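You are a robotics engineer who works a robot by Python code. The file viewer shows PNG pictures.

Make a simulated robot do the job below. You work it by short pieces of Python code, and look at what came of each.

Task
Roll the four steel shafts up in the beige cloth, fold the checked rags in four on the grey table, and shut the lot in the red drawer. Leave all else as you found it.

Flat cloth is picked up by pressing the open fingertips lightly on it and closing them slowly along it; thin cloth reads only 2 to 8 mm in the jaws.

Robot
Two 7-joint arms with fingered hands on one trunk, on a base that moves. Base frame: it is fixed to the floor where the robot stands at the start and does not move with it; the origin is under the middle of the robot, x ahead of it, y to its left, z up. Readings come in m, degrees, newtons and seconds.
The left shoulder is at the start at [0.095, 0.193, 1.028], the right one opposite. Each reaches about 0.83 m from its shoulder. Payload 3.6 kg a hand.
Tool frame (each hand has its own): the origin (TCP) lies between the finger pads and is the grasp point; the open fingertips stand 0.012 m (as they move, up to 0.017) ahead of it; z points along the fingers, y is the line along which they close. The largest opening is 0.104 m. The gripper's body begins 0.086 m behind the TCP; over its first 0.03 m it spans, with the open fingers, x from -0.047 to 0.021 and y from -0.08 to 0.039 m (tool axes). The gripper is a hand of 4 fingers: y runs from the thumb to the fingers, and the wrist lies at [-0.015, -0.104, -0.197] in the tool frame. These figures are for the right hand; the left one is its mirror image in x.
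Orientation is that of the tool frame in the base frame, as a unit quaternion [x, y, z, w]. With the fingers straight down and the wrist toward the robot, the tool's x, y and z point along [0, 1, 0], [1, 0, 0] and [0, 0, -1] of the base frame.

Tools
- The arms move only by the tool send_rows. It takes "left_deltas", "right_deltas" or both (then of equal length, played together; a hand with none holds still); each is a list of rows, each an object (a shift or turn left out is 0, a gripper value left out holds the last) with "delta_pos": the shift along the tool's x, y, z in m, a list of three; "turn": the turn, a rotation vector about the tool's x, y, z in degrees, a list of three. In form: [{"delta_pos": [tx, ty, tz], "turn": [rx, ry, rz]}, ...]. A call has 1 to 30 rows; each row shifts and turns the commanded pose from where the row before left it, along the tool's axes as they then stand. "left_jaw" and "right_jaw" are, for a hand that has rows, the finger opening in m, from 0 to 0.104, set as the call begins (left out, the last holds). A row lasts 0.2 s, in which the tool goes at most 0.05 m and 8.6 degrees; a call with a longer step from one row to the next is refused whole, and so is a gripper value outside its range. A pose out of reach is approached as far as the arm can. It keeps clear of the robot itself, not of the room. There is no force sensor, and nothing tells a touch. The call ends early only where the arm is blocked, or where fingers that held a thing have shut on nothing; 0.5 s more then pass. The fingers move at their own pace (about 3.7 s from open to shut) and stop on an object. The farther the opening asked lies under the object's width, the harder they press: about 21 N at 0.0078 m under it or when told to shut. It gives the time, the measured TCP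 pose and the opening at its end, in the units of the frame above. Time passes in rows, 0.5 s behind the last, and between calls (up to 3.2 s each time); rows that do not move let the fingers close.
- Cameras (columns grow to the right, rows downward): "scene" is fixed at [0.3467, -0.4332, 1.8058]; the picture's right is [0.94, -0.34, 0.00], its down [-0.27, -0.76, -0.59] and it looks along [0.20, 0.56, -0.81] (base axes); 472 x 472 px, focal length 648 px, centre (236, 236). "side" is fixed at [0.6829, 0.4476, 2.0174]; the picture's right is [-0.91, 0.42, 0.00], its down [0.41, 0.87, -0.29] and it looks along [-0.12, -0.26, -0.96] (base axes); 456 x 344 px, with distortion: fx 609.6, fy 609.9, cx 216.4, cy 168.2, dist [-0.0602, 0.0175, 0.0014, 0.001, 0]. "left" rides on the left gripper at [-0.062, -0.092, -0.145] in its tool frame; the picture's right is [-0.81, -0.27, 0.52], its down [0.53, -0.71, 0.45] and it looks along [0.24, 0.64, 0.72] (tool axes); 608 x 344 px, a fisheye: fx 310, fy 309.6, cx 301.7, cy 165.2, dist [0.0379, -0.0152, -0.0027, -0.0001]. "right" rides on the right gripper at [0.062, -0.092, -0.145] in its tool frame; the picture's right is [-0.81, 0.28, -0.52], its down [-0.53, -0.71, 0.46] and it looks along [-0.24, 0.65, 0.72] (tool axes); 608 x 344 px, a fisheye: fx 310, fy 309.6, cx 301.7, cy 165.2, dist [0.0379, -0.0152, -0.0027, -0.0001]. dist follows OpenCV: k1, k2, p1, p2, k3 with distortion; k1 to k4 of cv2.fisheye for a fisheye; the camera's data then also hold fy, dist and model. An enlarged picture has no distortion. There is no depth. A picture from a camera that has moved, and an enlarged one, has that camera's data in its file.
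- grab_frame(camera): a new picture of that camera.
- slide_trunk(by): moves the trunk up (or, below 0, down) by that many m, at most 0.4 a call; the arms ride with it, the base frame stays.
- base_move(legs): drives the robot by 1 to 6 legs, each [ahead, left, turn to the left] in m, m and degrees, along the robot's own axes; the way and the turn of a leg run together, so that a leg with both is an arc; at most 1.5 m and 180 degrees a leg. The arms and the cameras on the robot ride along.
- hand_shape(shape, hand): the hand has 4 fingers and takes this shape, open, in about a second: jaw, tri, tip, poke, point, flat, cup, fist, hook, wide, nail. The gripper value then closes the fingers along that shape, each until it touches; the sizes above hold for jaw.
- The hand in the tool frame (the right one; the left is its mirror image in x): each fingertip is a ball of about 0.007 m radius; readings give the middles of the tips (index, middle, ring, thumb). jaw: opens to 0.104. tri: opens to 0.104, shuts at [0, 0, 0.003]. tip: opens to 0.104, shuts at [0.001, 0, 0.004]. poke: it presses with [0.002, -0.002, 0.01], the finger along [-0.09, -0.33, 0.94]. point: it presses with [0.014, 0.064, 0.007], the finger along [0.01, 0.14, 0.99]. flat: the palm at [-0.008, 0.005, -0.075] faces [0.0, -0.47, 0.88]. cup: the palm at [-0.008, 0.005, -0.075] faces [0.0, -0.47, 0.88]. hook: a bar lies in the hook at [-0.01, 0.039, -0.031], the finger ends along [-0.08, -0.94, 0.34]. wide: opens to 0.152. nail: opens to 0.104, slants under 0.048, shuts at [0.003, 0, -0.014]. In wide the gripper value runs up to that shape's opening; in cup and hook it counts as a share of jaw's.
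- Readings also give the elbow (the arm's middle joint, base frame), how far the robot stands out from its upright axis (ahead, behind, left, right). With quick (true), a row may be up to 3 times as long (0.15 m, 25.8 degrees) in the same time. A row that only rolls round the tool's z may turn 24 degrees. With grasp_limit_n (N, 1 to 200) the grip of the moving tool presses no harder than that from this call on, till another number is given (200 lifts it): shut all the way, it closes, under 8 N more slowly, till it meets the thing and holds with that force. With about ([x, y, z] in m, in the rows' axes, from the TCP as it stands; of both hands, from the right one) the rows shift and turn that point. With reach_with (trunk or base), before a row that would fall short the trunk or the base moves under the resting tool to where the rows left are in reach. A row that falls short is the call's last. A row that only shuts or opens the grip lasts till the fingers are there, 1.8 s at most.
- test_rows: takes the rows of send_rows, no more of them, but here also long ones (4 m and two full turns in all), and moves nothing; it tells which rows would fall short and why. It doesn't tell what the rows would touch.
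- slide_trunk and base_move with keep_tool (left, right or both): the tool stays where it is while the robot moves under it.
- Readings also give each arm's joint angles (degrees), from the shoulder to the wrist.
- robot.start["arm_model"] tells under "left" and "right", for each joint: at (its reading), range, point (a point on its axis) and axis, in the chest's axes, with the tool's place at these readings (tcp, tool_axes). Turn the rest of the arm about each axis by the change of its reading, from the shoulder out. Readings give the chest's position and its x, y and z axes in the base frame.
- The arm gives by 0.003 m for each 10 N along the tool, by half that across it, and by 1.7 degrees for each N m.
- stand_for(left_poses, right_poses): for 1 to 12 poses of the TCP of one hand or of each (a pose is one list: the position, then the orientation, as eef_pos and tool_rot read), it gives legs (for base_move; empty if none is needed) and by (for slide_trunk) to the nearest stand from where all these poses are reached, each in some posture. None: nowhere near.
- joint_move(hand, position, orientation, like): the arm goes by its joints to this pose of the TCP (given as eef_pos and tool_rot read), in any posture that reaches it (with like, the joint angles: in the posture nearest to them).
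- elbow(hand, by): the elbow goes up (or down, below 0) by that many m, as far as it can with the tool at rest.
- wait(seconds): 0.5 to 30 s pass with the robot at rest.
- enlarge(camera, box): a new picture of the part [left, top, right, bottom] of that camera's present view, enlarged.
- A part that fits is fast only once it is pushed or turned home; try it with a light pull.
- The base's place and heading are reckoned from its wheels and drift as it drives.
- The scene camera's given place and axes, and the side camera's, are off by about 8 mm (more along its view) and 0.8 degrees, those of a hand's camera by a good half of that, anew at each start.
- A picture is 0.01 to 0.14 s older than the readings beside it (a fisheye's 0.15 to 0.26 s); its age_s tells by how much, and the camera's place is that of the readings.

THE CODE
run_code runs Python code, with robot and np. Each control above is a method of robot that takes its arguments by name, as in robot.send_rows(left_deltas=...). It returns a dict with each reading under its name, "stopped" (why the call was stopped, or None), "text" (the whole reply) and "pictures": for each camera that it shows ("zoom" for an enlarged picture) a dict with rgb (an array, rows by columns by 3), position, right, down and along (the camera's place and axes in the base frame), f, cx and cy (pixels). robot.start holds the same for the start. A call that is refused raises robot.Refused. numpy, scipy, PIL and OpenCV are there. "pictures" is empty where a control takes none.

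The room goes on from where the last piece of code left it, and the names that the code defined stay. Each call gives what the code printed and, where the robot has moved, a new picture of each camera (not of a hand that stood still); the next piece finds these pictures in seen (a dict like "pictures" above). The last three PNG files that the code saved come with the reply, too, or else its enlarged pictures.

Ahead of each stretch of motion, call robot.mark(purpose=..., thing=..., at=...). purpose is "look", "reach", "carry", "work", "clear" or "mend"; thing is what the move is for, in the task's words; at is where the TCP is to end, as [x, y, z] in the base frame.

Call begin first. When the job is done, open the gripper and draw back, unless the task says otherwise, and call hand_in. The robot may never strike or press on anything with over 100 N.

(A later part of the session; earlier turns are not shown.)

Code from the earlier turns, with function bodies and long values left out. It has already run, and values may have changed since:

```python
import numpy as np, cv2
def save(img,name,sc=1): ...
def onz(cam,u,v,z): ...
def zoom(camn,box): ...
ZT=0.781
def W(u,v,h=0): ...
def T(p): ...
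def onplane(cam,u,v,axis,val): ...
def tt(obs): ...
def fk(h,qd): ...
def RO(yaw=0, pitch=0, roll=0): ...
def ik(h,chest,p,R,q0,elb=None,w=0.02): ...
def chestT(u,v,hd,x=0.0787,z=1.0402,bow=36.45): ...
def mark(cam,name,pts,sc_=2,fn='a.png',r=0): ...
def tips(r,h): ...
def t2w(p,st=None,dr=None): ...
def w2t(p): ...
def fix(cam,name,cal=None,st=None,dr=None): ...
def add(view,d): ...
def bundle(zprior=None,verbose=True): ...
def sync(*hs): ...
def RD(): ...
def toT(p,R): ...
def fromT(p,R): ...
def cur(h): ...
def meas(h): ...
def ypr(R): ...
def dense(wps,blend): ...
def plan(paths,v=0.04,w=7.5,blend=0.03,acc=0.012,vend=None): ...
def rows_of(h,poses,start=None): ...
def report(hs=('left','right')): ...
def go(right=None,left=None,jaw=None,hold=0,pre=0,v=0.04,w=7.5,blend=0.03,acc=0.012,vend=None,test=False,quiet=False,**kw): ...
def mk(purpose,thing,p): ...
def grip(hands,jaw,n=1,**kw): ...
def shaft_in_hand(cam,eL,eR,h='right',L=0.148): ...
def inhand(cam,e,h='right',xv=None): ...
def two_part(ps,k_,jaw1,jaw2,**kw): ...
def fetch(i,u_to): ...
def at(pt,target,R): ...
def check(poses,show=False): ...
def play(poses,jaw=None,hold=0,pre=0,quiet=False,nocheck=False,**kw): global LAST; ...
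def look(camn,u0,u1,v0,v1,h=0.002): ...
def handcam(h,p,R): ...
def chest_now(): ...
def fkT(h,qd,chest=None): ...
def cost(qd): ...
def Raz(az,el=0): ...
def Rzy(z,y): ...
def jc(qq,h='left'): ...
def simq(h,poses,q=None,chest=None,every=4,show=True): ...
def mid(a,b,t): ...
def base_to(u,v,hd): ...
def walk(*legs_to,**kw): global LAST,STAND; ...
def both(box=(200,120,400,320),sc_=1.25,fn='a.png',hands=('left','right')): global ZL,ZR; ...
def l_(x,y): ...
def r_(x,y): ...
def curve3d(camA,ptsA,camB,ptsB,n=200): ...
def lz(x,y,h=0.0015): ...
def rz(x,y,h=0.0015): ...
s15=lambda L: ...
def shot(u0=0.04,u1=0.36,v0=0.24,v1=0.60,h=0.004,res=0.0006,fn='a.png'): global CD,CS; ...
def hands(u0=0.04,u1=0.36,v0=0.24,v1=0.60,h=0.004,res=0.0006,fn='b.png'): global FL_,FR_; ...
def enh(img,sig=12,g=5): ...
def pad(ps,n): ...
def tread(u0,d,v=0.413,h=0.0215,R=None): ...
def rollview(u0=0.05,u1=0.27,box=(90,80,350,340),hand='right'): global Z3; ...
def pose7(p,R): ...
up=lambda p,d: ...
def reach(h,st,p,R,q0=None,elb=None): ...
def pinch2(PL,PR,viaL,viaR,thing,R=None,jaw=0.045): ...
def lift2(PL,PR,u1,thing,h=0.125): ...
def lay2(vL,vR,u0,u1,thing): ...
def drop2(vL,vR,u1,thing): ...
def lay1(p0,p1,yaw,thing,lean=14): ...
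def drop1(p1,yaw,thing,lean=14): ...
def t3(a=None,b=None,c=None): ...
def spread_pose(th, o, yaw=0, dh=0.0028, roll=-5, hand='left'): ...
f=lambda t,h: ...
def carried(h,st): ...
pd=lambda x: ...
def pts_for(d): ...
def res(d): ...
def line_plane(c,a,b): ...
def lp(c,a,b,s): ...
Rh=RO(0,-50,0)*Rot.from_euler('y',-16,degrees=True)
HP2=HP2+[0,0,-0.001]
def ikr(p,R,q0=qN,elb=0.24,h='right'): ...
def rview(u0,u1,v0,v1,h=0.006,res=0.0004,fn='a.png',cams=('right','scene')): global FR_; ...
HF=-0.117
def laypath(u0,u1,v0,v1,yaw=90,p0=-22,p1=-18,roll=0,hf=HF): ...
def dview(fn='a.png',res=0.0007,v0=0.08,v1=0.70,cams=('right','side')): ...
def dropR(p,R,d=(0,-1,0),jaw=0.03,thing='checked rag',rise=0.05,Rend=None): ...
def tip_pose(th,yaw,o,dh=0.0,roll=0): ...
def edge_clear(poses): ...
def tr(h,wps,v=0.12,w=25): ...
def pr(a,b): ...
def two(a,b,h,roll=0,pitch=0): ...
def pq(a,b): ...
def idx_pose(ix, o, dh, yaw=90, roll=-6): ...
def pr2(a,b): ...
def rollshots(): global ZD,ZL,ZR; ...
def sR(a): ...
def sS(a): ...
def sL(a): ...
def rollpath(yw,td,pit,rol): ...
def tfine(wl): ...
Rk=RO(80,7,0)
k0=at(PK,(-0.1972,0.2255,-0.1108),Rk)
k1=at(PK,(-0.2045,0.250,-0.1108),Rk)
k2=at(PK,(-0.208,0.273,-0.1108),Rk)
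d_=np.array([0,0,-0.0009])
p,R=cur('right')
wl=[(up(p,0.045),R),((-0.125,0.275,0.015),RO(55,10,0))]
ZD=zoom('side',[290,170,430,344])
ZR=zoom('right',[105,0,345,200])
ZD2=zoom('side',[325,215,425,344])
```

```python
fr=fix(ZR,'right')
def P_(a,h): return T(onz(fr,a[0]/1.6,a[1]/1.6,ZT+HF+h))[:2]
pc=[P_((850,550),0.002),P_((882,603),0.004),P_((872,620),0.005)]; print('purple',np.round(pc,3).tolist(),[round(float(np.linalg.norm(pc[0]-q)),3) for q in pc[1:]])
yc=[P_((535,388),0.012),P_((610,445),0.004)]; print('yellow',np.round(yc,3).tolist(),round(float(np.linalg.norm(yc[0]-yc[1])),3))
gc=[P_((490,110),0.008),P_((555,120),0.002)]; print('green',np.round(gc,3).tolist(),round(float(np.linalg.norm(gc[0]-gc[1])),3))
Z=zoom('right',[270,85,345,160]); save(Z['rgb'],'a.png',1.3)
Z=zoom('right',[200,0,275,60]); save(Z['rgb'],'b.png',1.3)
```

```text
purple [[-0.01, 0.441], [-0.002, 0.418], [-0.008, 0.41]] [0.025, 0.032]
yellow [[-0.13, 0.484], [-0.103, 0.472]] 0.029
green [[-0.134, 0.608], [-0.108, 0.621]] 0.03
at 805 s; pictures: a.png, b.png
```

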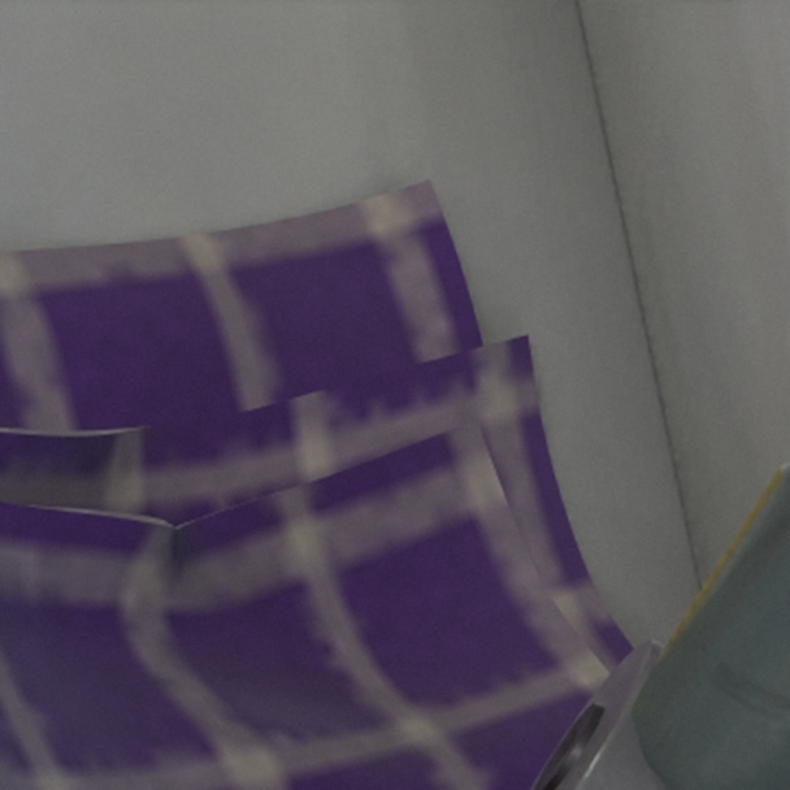

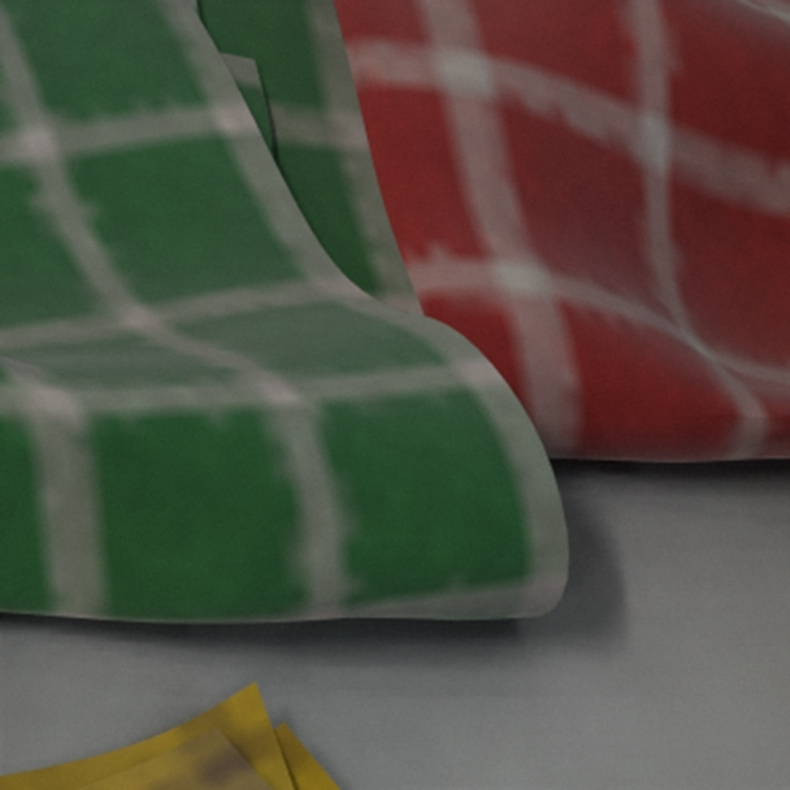

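```python
wl=[((-0.08,0.275,0.10),RO(55,8,0)),((0.14,0.25,0.16),RO(55,5,0))]
print(tfine(wl))
mk('clear','red drawer',wl[-1][0])
LAST=robot.hand_shape(shape='jaw',hand='right')
go(right=wl,v=0.035,acc=0.008,blend=0.06)
ZD=zoom('side',[200,55,456,344]); save(ZD['rgb'],'a.png',2.2)
ZD2=zoom('side',[215,100,345,200]); save(ZD2['rgb'],'b.png',2.2)
rview(-0.26,0.02,0.08,0.70,HF+0.008,0.0006,'c.png',cams=('side',))
```

```text
('every row is in reach', 16)
t 809.1 rows 14
 right at [0.1403 0.2505 0.1582] ypr [55.2  5.1  0.1] off [ 0.3  0.5 -1.8] open 0.0983 elbow [ 0.23 -0.09  0.28] q [141, 75, -81, 128, 79, -91, 62]
    tips [[0.0055, 0.0556, 0.0038], [-0.0111, 0.0596, 0.0039], [-0.029, 0.0591, 0.001], [0.0001, -0.0586, 0.0011]] tip h [0.1495 0.149  0.1519 0.1623]
at 809 s; pictures: scene, right, side, a.png, b.png, c.png
```

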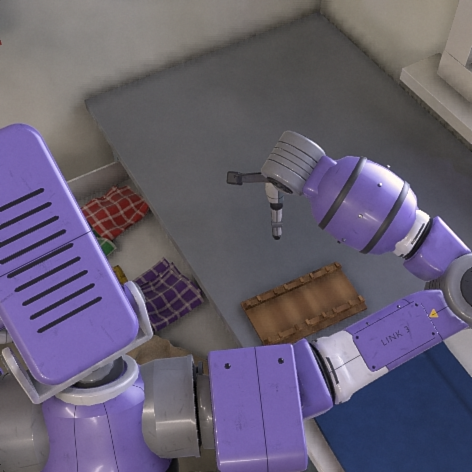

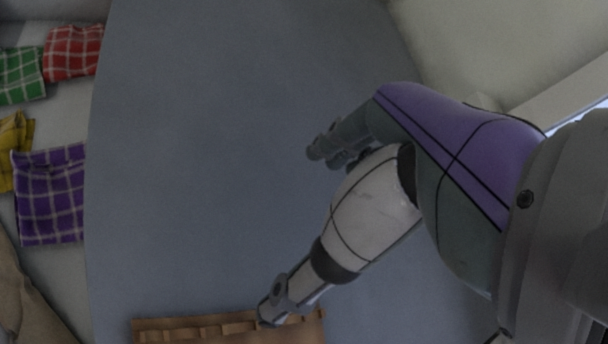

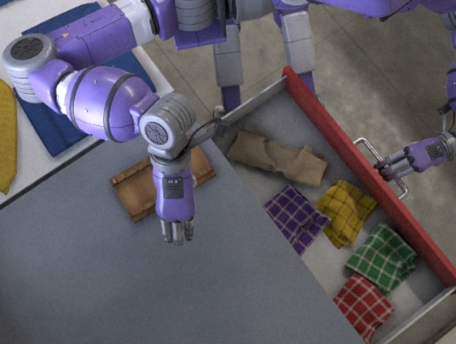

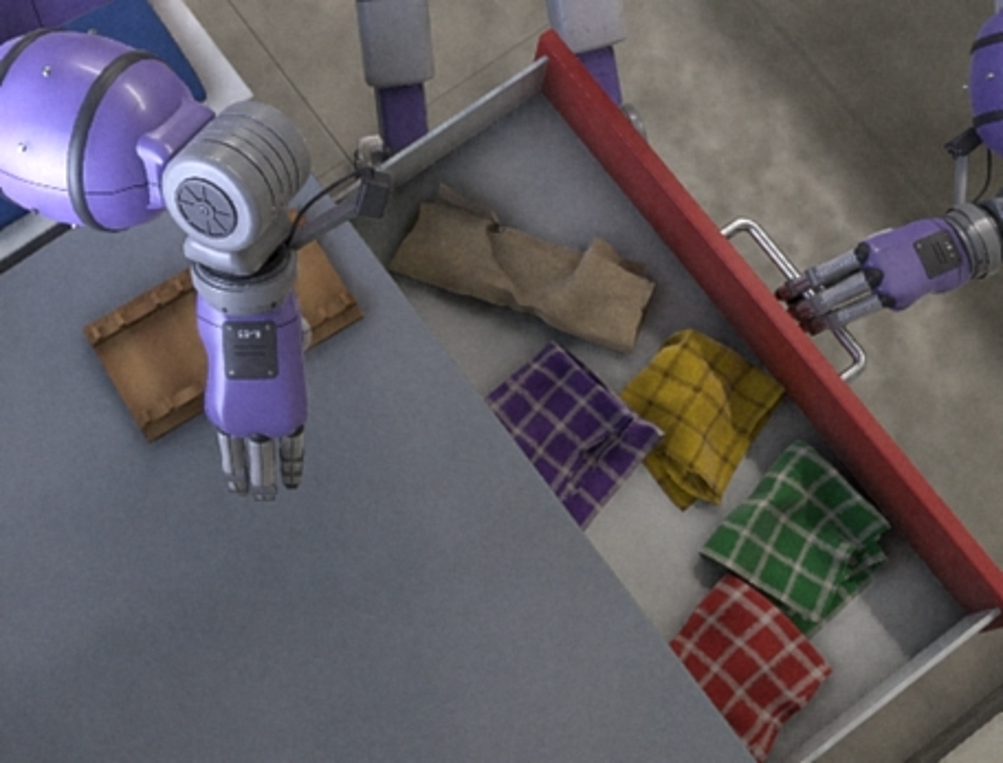

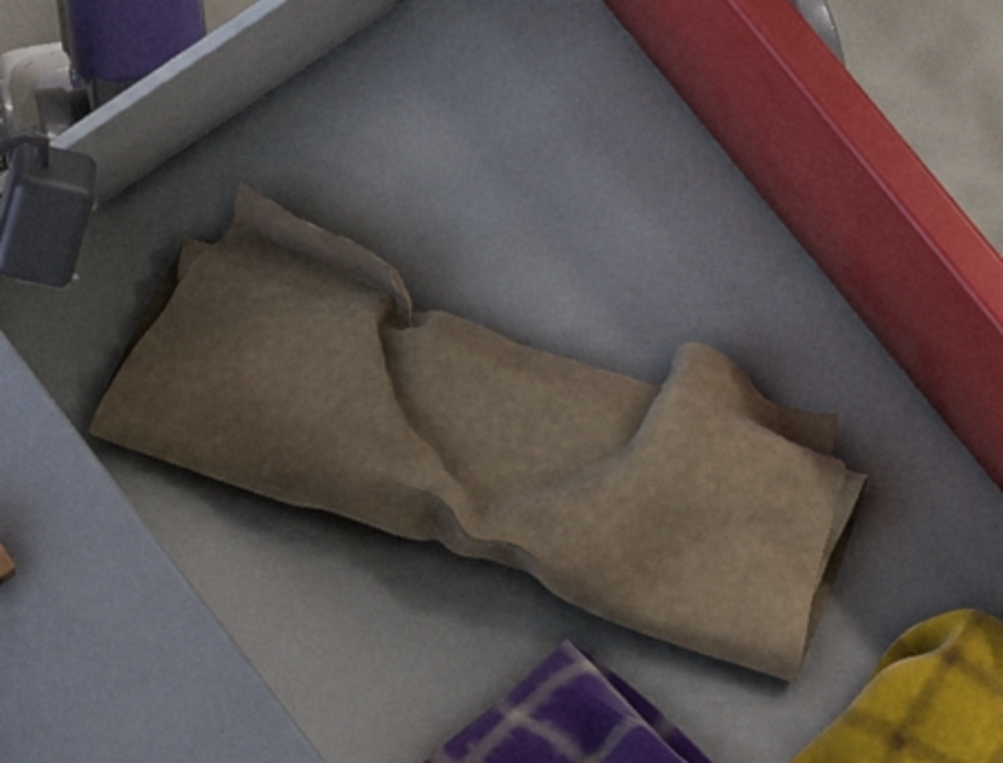

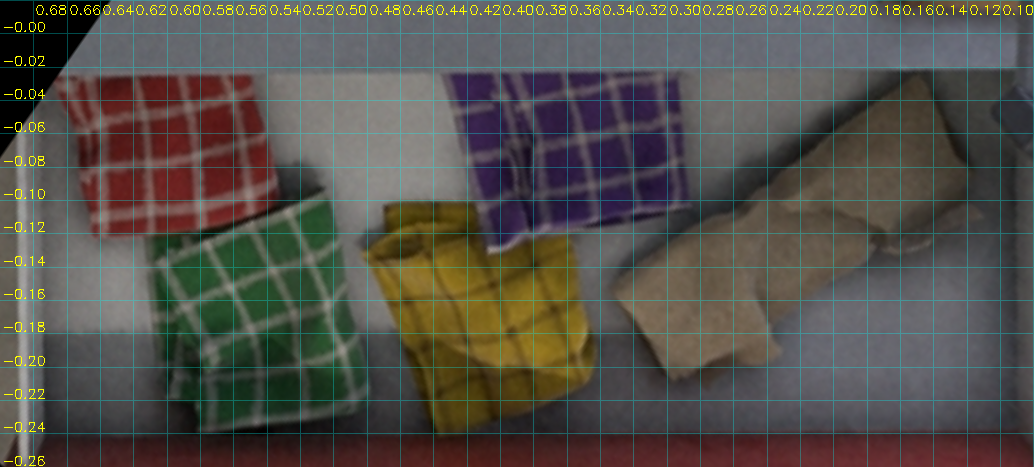

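```python
print(HP2, cur('left'))
print(tr('left',[(HP2,Rh)]))
from PIL import Image
for c in ['scene','side','left']:
    r=robot.grab_frame(camera=c)
    Image.fromarray(r['pictures'][c]['rgb']).resize((r['pictures'][c]['rgb'].shape[1]*2,r['pictures'][c]['rgb'].shape[0]*2),Image.LANCZOS).save(f'/tmp/pre_{c}.png')
print(r['text'])
```

```text
[-0.0294  0.3835 -0.0804] (array([-0.2963,  0.3835, -0.0818]), Rotation.from_matrix(array([[ 0.2112,  0.6428,  0.7364],
                            [ 0.9613,  0.    , -0.2756],
                            [-0.1772,  0.766 , -0.6179]])))
every row is in reach
taken
at 809 s; pictures: scene, side, pre_scene.png, pre_side.png, pre_left.png
```

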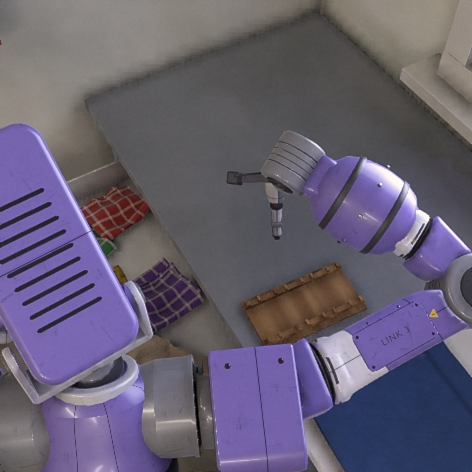

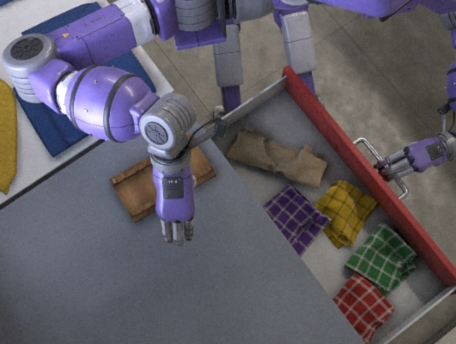

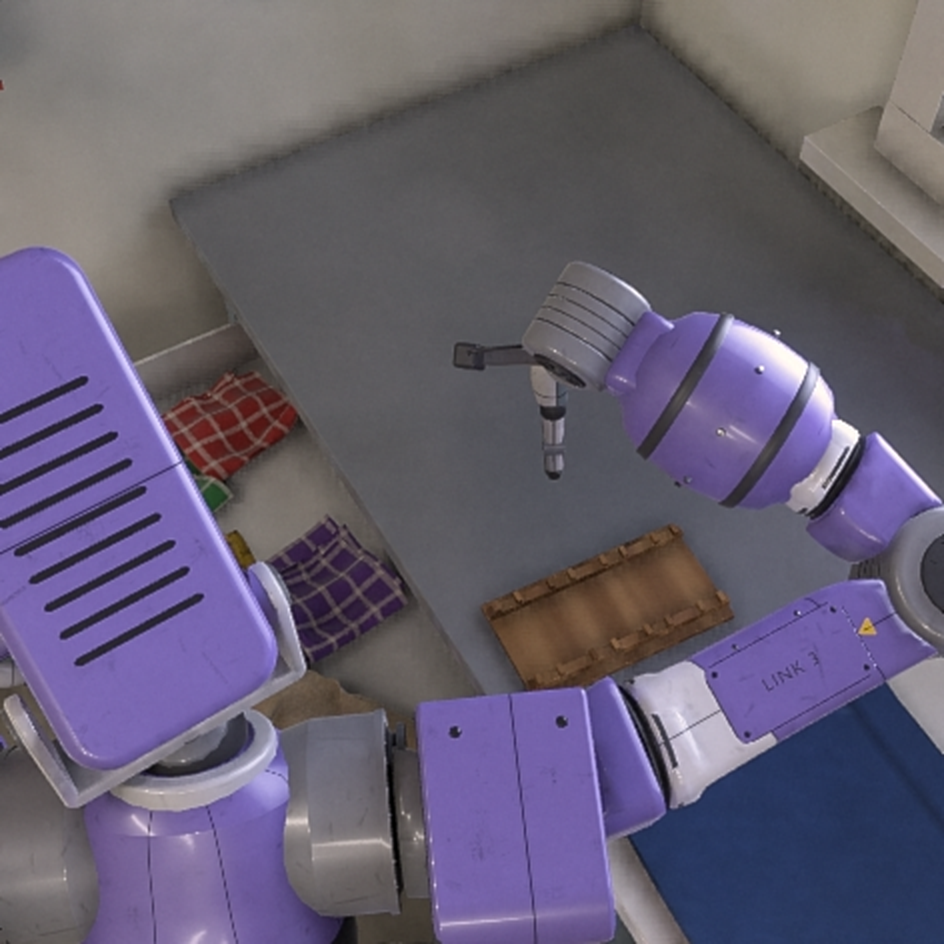

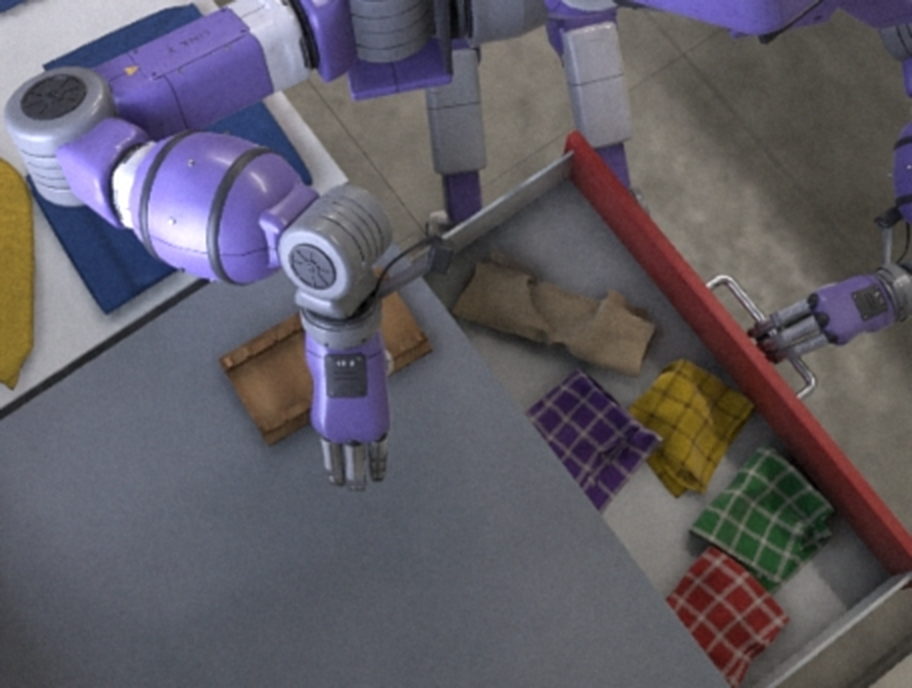

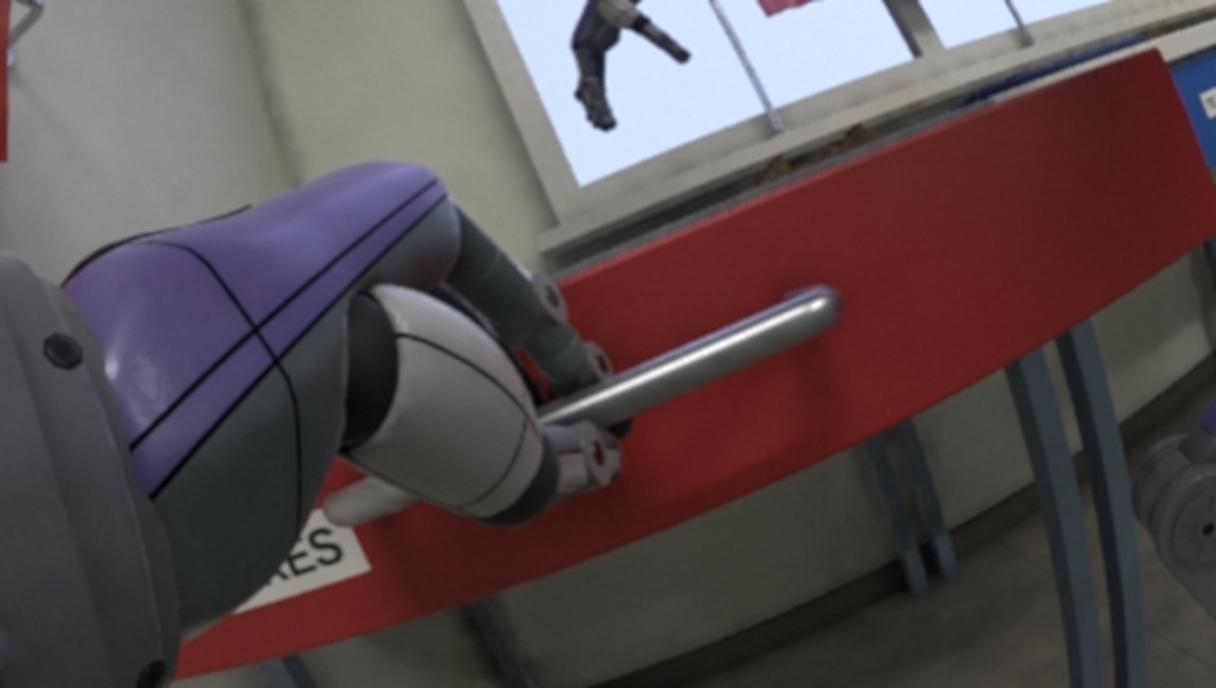

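```python
report()
```

```text
left at [-0.2947  0.3829 -0.0852] ypr [ -0.  -50.1 -15.8] off [ 1.6 -0.7 -3.4] open 0.0 elbow [-0.64  0.22  0.04] q [32, 50, -14, 93, 142, -67, -94]
    tips [[-0.0063, 0.0062, 0.0028], [0.0105, 0.0036, 0.0029], [0.0271, 0.0012, -0.0009], [0.0018, -0.0024, 0.0004]] tip h [-0.0811 -0.0861 -0.0885 -0.0876]
 right at [0.1403 0.2505 0.1582] ypr [55.2  5.1  0.1] off [ 0.3  0.5 -1.8] open 0.0983 elbow [ 0.23 -0.09  0.28] q [141, 75, -81, 128, 79, -91, 62]
    tips [[0.0055, 0.0556, 0.0038], [-0.0111, 0.0596, 0.0039], [-0.029, 0.0591, 0.001], [0.0001, -0.0586, 0.0011]] tip h [0.1495 0.149  0.1519 0.1623]
at 809 s; pictures: none, as the robot has not moved
```

```python
ps=plan({'left':[(HP2,Rh)]},0.022,7.5,0.03,0.004,0.0015)['left']
print(len(ps), np.round(np.diff([cur('left')[0][0]]+[p[0] for p,_ in ps]),4))
o=simq('left',ps,every=3)
# outline of the closed fingers: is there room under the table edge at the end?
p,R=HP2,Rh
for nm,q in dict(body0=[0,0.039,-0.086],body1=[0.047,0.039,-0.086],body2=[-0.021,0.039,-0.086],fing=[0,0.045,-0.05],fing2=[0,0.03,-0.025]).items():
    print(nm,np.round(p+R.apply(q),3))
print(Rh.apply([0,0,-1]))
```

```text
22 [0.003  0.0067 0.0106 0.0144 0.0183 0.0213 0.0216 0.0213 0.02   0.0186 0.0172 0.0157 0.0143 0.0128 0.0114 0.01   0.0085 0.0071 0.0056 0.0042 0.0028
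 0.0014]
left 0 [ 31.  45.  -8.  93. 136. -70. -89.] tcp [-0.29  0.38 -0.08] elbow [-0.64  0.2   0.02] wrist [-0.5   0.45 -0.04] err 0.0
left 3 [ 33.  36.  -3.  94. 124. -73. -81.] tcp [-0.26  0.38 -0.08] elbow [-0.6   0.19 -0.01] wrist [-0.47  0.45 -0.04] err 0.0
left 6 [ 38.  29.  -8.  94. 116. -69. -77.] tcp [-0.2   0.38 -0.08] elbow [-0.56  0.2  -0.03] wrist [-0.41  0.45 -0.04] err 0.0
left 9 [ 44.  24. -14.  92. 111. -64. -75.] tcp [-0.14  0.38 -0.08] elbow [-0.52  0.22 -0.03] wrist [-0.35  0.45 -0.04] err 0.0
left 12 [ 49.  20. -20.  89. 109. -60. -74.] tcp [-0.09  0.38 -0.08] elbow [-0.49  0.23 -0.04] wrist [-0.3   0.45 -0.04] err 0.0
left 15 [ 53.  17. -24.  85. 107. -57. -74.] tcp [-0.06  0.38 -0.08] elbow [-0.47  0.24 -0.03] wrist [-0.27  0.45 -0.04] err 0.0
left 18 [ 55.  16. -26.  83. 107. -55. -74.] tcp [-0.04  0.38 -0.08] elbow [-0.45  0.25 -0.03] wrist [-0.25  0.45 -0.04] err 0.0
left 21 [ 56.  15. -28.  82. 107. -55. -74.] tcp [-0.03  0.38 -0.08] elbow [-0.45  0.25 -0.03] wrist [-0.24  0.45 -0.04] err 0.0
body0 [-0.068  0.407  0.003]
body1 [-0.058  0.452 -0.006]
body2 [-0.072  0.387  0.006]
fing [-0.037  0.397 -0.015]
fing2 [-0.029  0.39  -0.042]
[-0.7364  0.2756  0.6179]
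at 809 s; pictures: none, as the robot has not moved
```

```python
mk('work','red drawer',HP2)
go(left=[(HP2,Rh)],v=0.022,acc=0.004,vend=0.0015)
```

```text
t 813.9 rows 22
 left at [-0.0306  0.3826 -0.0846] ypr [ -0.  -50.1 -15.8] off [-1.2 -0.9 -4.2] open 0.0 elbow [-0.46  0.27 -0.02] q [60, 21, -38, 81, 119, -47, -80]
    tips [[-0.006, 0.0044, 0.0027], [0.0102, 0.0026, 0.0015], [0.0271, 0.0012, -0.0009], [0.0011, -0.0033, 0.0015]] tip h [-0.0818 -0.0853 -0.0879 -0.0883]
at 814 s; pictures: scene, left, side
```

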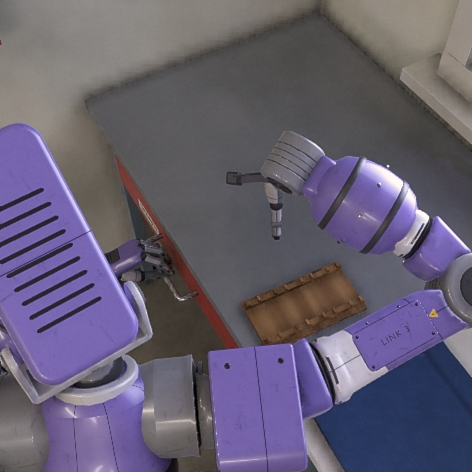

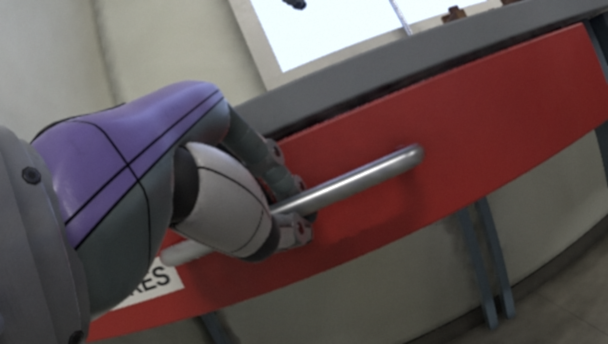

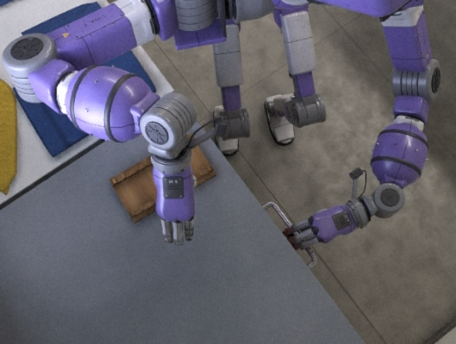

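```python
st=robot.start['pictures']
print(st.keys())
def pair(cam,box,s=8):
    a=Image.fromarray(st[cam]['rgb']).crop(box); b=Image.fromarray(seen[cam]['rgb']).crop(box)
    w,h=a.size
    im=Image.new('RGB',(2*w*s+10,h*s)); im.paste(a.resize((w*s,h*s),Image.BICUBIC),(0,0)); im.paste(b.resize((w*s,h*s),Image.BICUBIC),(w*s+10,0)); return im
pair('side',(250,190,335,280),8).save('/tmp/c1.png')
pair('scene',(100,145,245,360),5).save('/tmp/c2.png')
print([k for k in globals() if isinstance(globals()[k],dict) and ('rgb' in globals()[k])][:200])
```

```text
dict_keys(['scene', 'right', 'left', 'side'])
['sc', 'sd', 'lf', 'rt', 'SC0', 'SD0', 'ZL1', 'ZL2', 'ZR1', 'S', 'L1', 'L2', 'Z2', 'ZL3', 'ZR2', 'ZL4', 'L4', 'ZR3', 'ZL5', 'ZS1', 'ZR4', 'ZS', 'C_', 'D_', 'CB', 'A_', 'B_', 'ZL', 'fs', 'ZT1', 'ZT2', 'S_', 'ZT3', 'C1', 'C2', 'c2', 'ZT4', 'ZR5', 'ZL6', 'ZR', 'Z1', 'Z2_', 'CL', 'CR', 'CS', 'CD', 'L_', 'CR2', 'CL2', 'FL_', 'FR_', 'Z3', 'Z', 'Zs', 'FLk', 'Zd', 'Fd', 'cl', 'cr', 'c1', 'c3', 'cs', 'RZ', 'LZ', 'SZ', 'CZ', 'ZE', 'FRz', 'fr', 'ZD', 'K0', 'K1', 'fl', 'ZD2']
at 814 s; pictures: c1.png, c2.png
```

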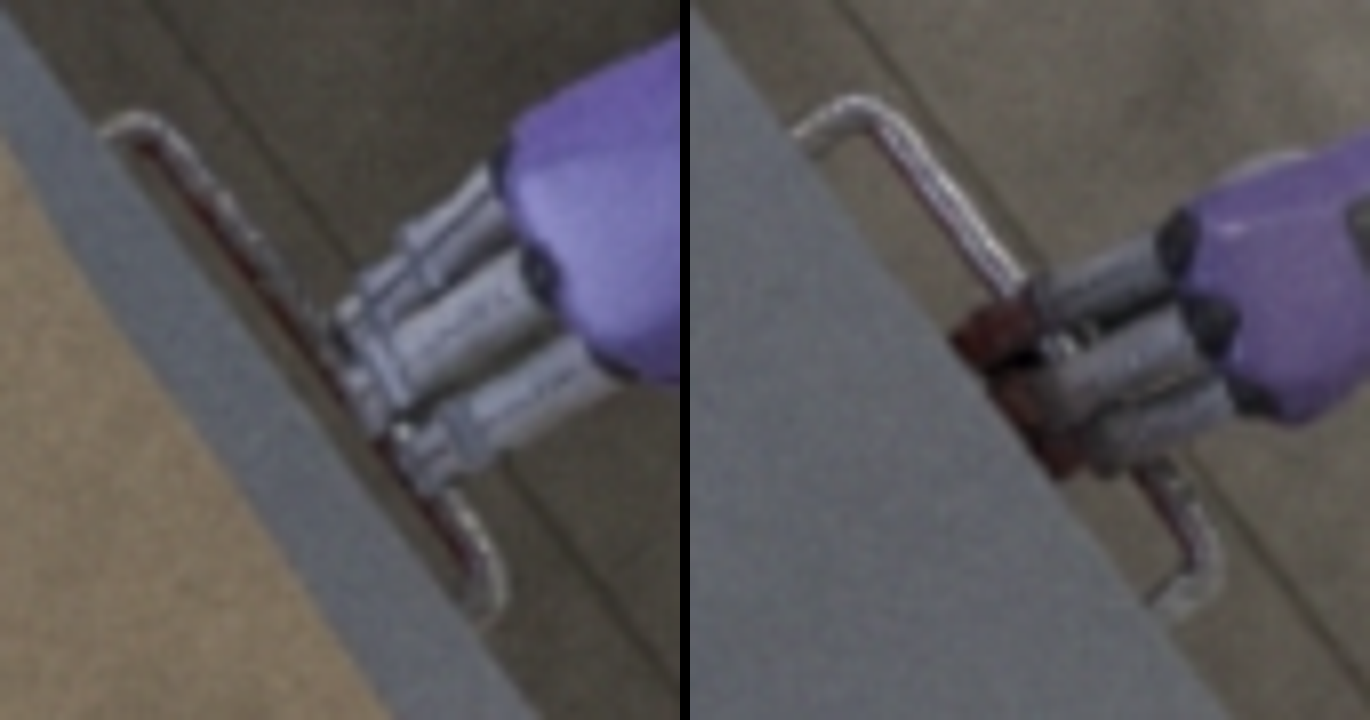

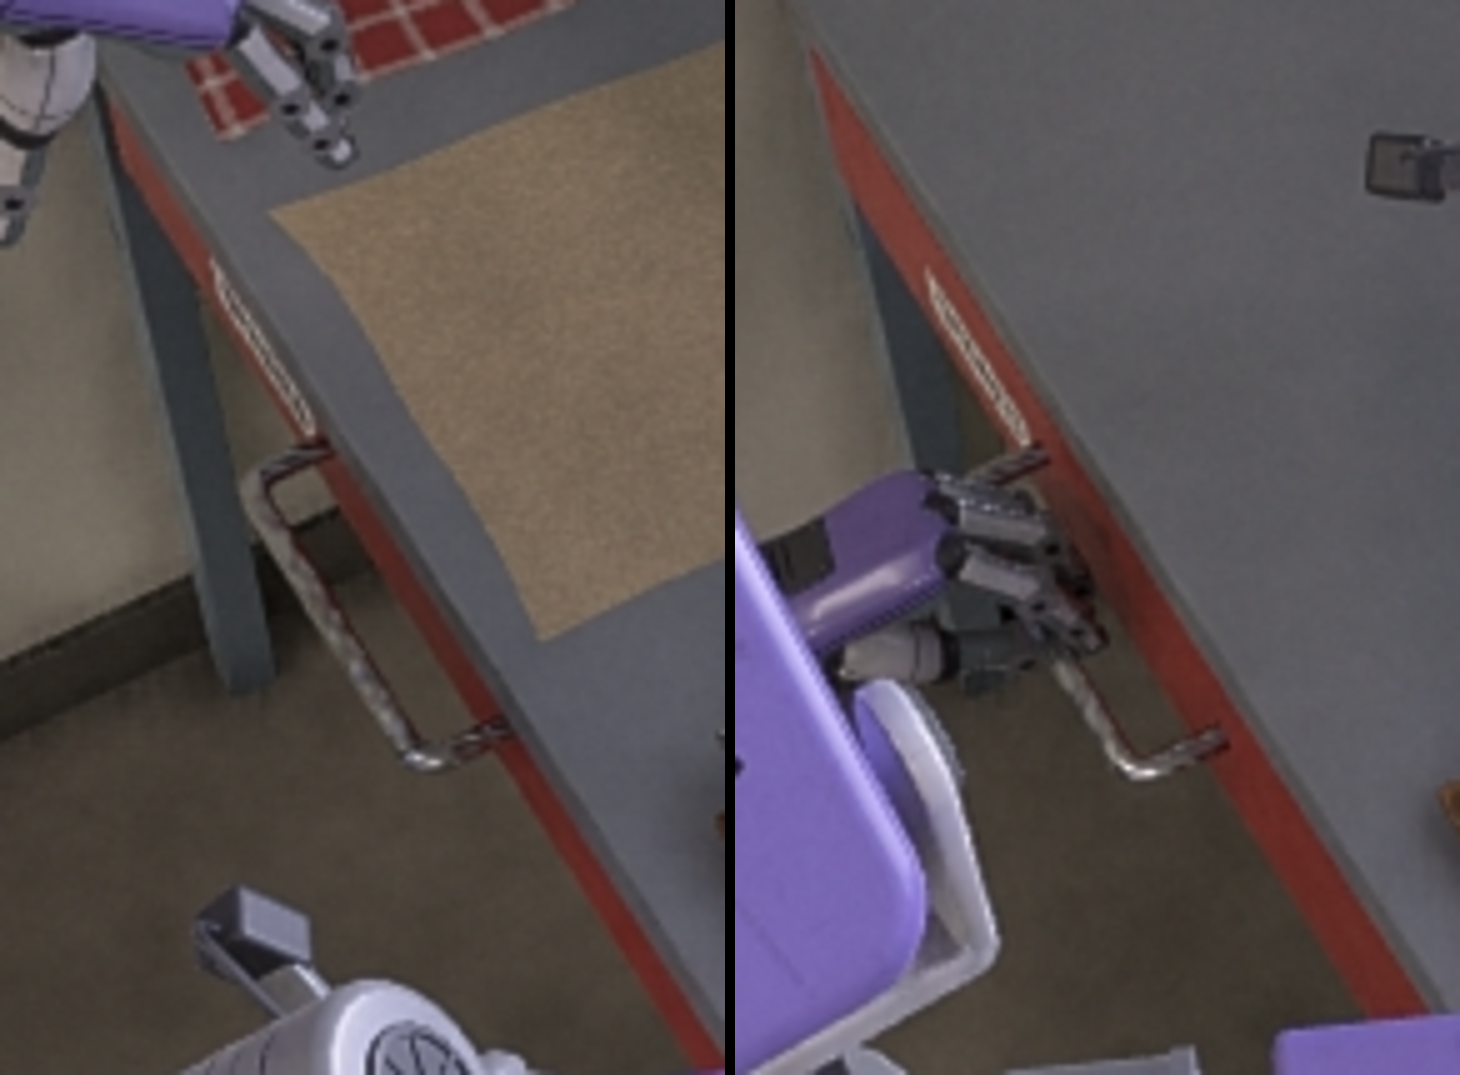

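```python
def P(c,px,h): 
    return onz(c,px,h)
```

```text
at 814 s; pictures: none, as the robot has not moved
```

```python
sd0=fix(st['side'],'side'); sc0=fix(st['scene'],'scene')
z=ZT-0.082
# side: upper corner of the handle and middle of the bar
for a,b in [((140,122),(858-690,106)),((215,205),(935-690,190)),((495,590),(1208-690,570))]:
    pa=T(onz(sd0,250+a[0]/8,190+a[1]/8,z)); pb=T(onz(sd0,250+b[0]/8,190+b[1]/8,z)); print('side',np.round(pa,4),np.round(pb-pa,4))
for a,b in [((425,762),(1140-735,772)),((370,680),(1085-735,690)),((505,726),(1222-735,736))]:
    pa=T(onz(sc0,100+a[0]/5,145+a[1]/5,z)); pb=T(onz(sc0,100+b[0]/5,145+b[1]/5,z)); print('scene',np.round(pa,4),np.round(pb-pa,4))
r=robot.enlarge(camera='scene',box=[130,215,210,305])
```

```text
side [-0.0289  0.302  -0.082 ] [-0.0091  0.0008  0.    ]
side [-0.0319  0.3329 -0.082 ] [-0.0093  0.0014  0.    ]
side [-0.0303  0.4618 -0.082 ] [-0.0084 -0.0007  0.    ]
scene [-0.0259  0.3113 -0.082 ] [-0.0089 -0.0001  0.    ]
scene [-0.0278  0.3563 -0.082 ] [-0.009  -0.0002  0.    ]
scene [ 0.0092  0.3102 -0.082 ] [-0.0083 -0.0005  0.    ]
at 814 s; pictures: 1512_zoom.png
```

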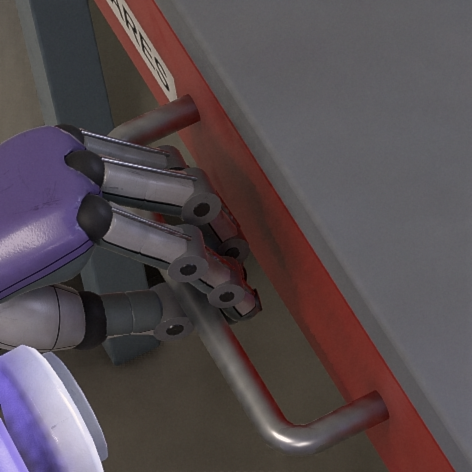

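```python
HP3=HP2+np.array([0.0105,0,-0.0005])
mk('work','red drawer',HP3)
go(left=[(HP3,Rh)],v=0.005,acc=0.003,vend=0.001)
pair('side',(250,190,335,280),8).save('/tmp/c1.png')
```

```text
t 815.4 rows 6
 left at [-0.02    0.3827 -0.0851] ypr [ -0.1 -50.1 -15.9] off [-1.1 -0.8 -4.2] open 0.0 elbow [-0.45  0.27 -0.02] q [61, 20, -38, 80, 118, -47, -80]
    tips [[-0.006, 0.0044, 0.0027], [0.0102, 0.0026, 0.0015], [0.0271, 0.0012, -0.0009], [0.0011, -0.0032, 0.0011]] tip h [-0.0823 -0.0858 -0.0884 -0.0884]
at 816 s; pictures: scene, left, side, c1.png
```

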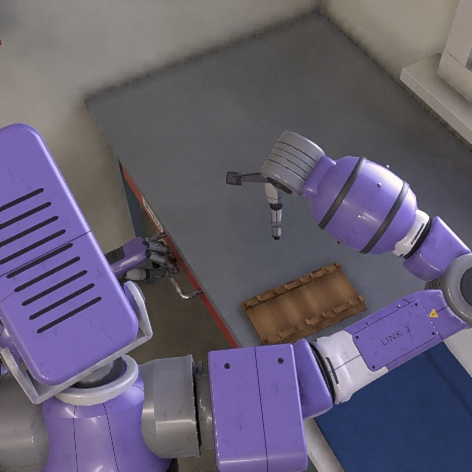

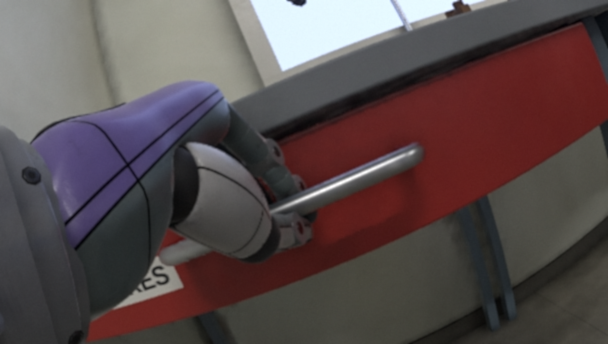

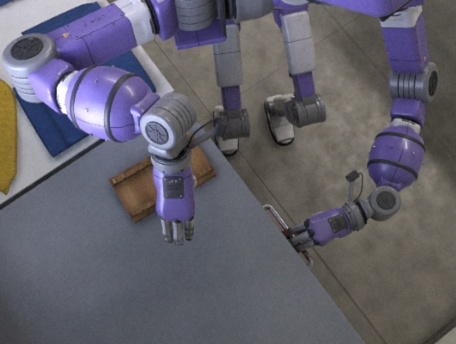

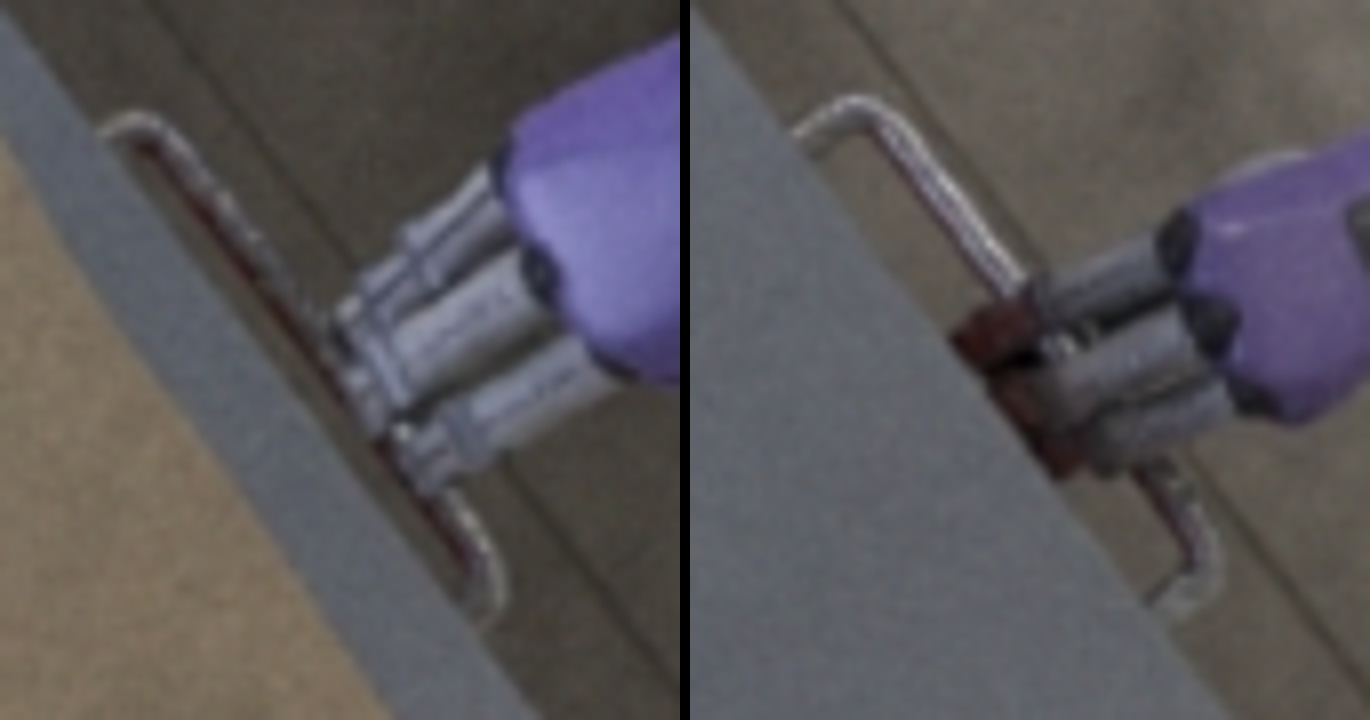

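```python
pair('side',(250,190,335,280),8).save('/tmp/c1.png')
pair('scene',(100,145,245,360),5).save('/tmp/c2.png')
r=robot.enlarge(camera='scene',box=[130,215,210,305]); Image.fromarray(r['pictures']['zoom']['rgb']).resize((944,944),Image.BICUBIC).save('/tmp/c3.png')
```

```text
at 816 s; pictures: c1.png, c2.png, c3.png
```

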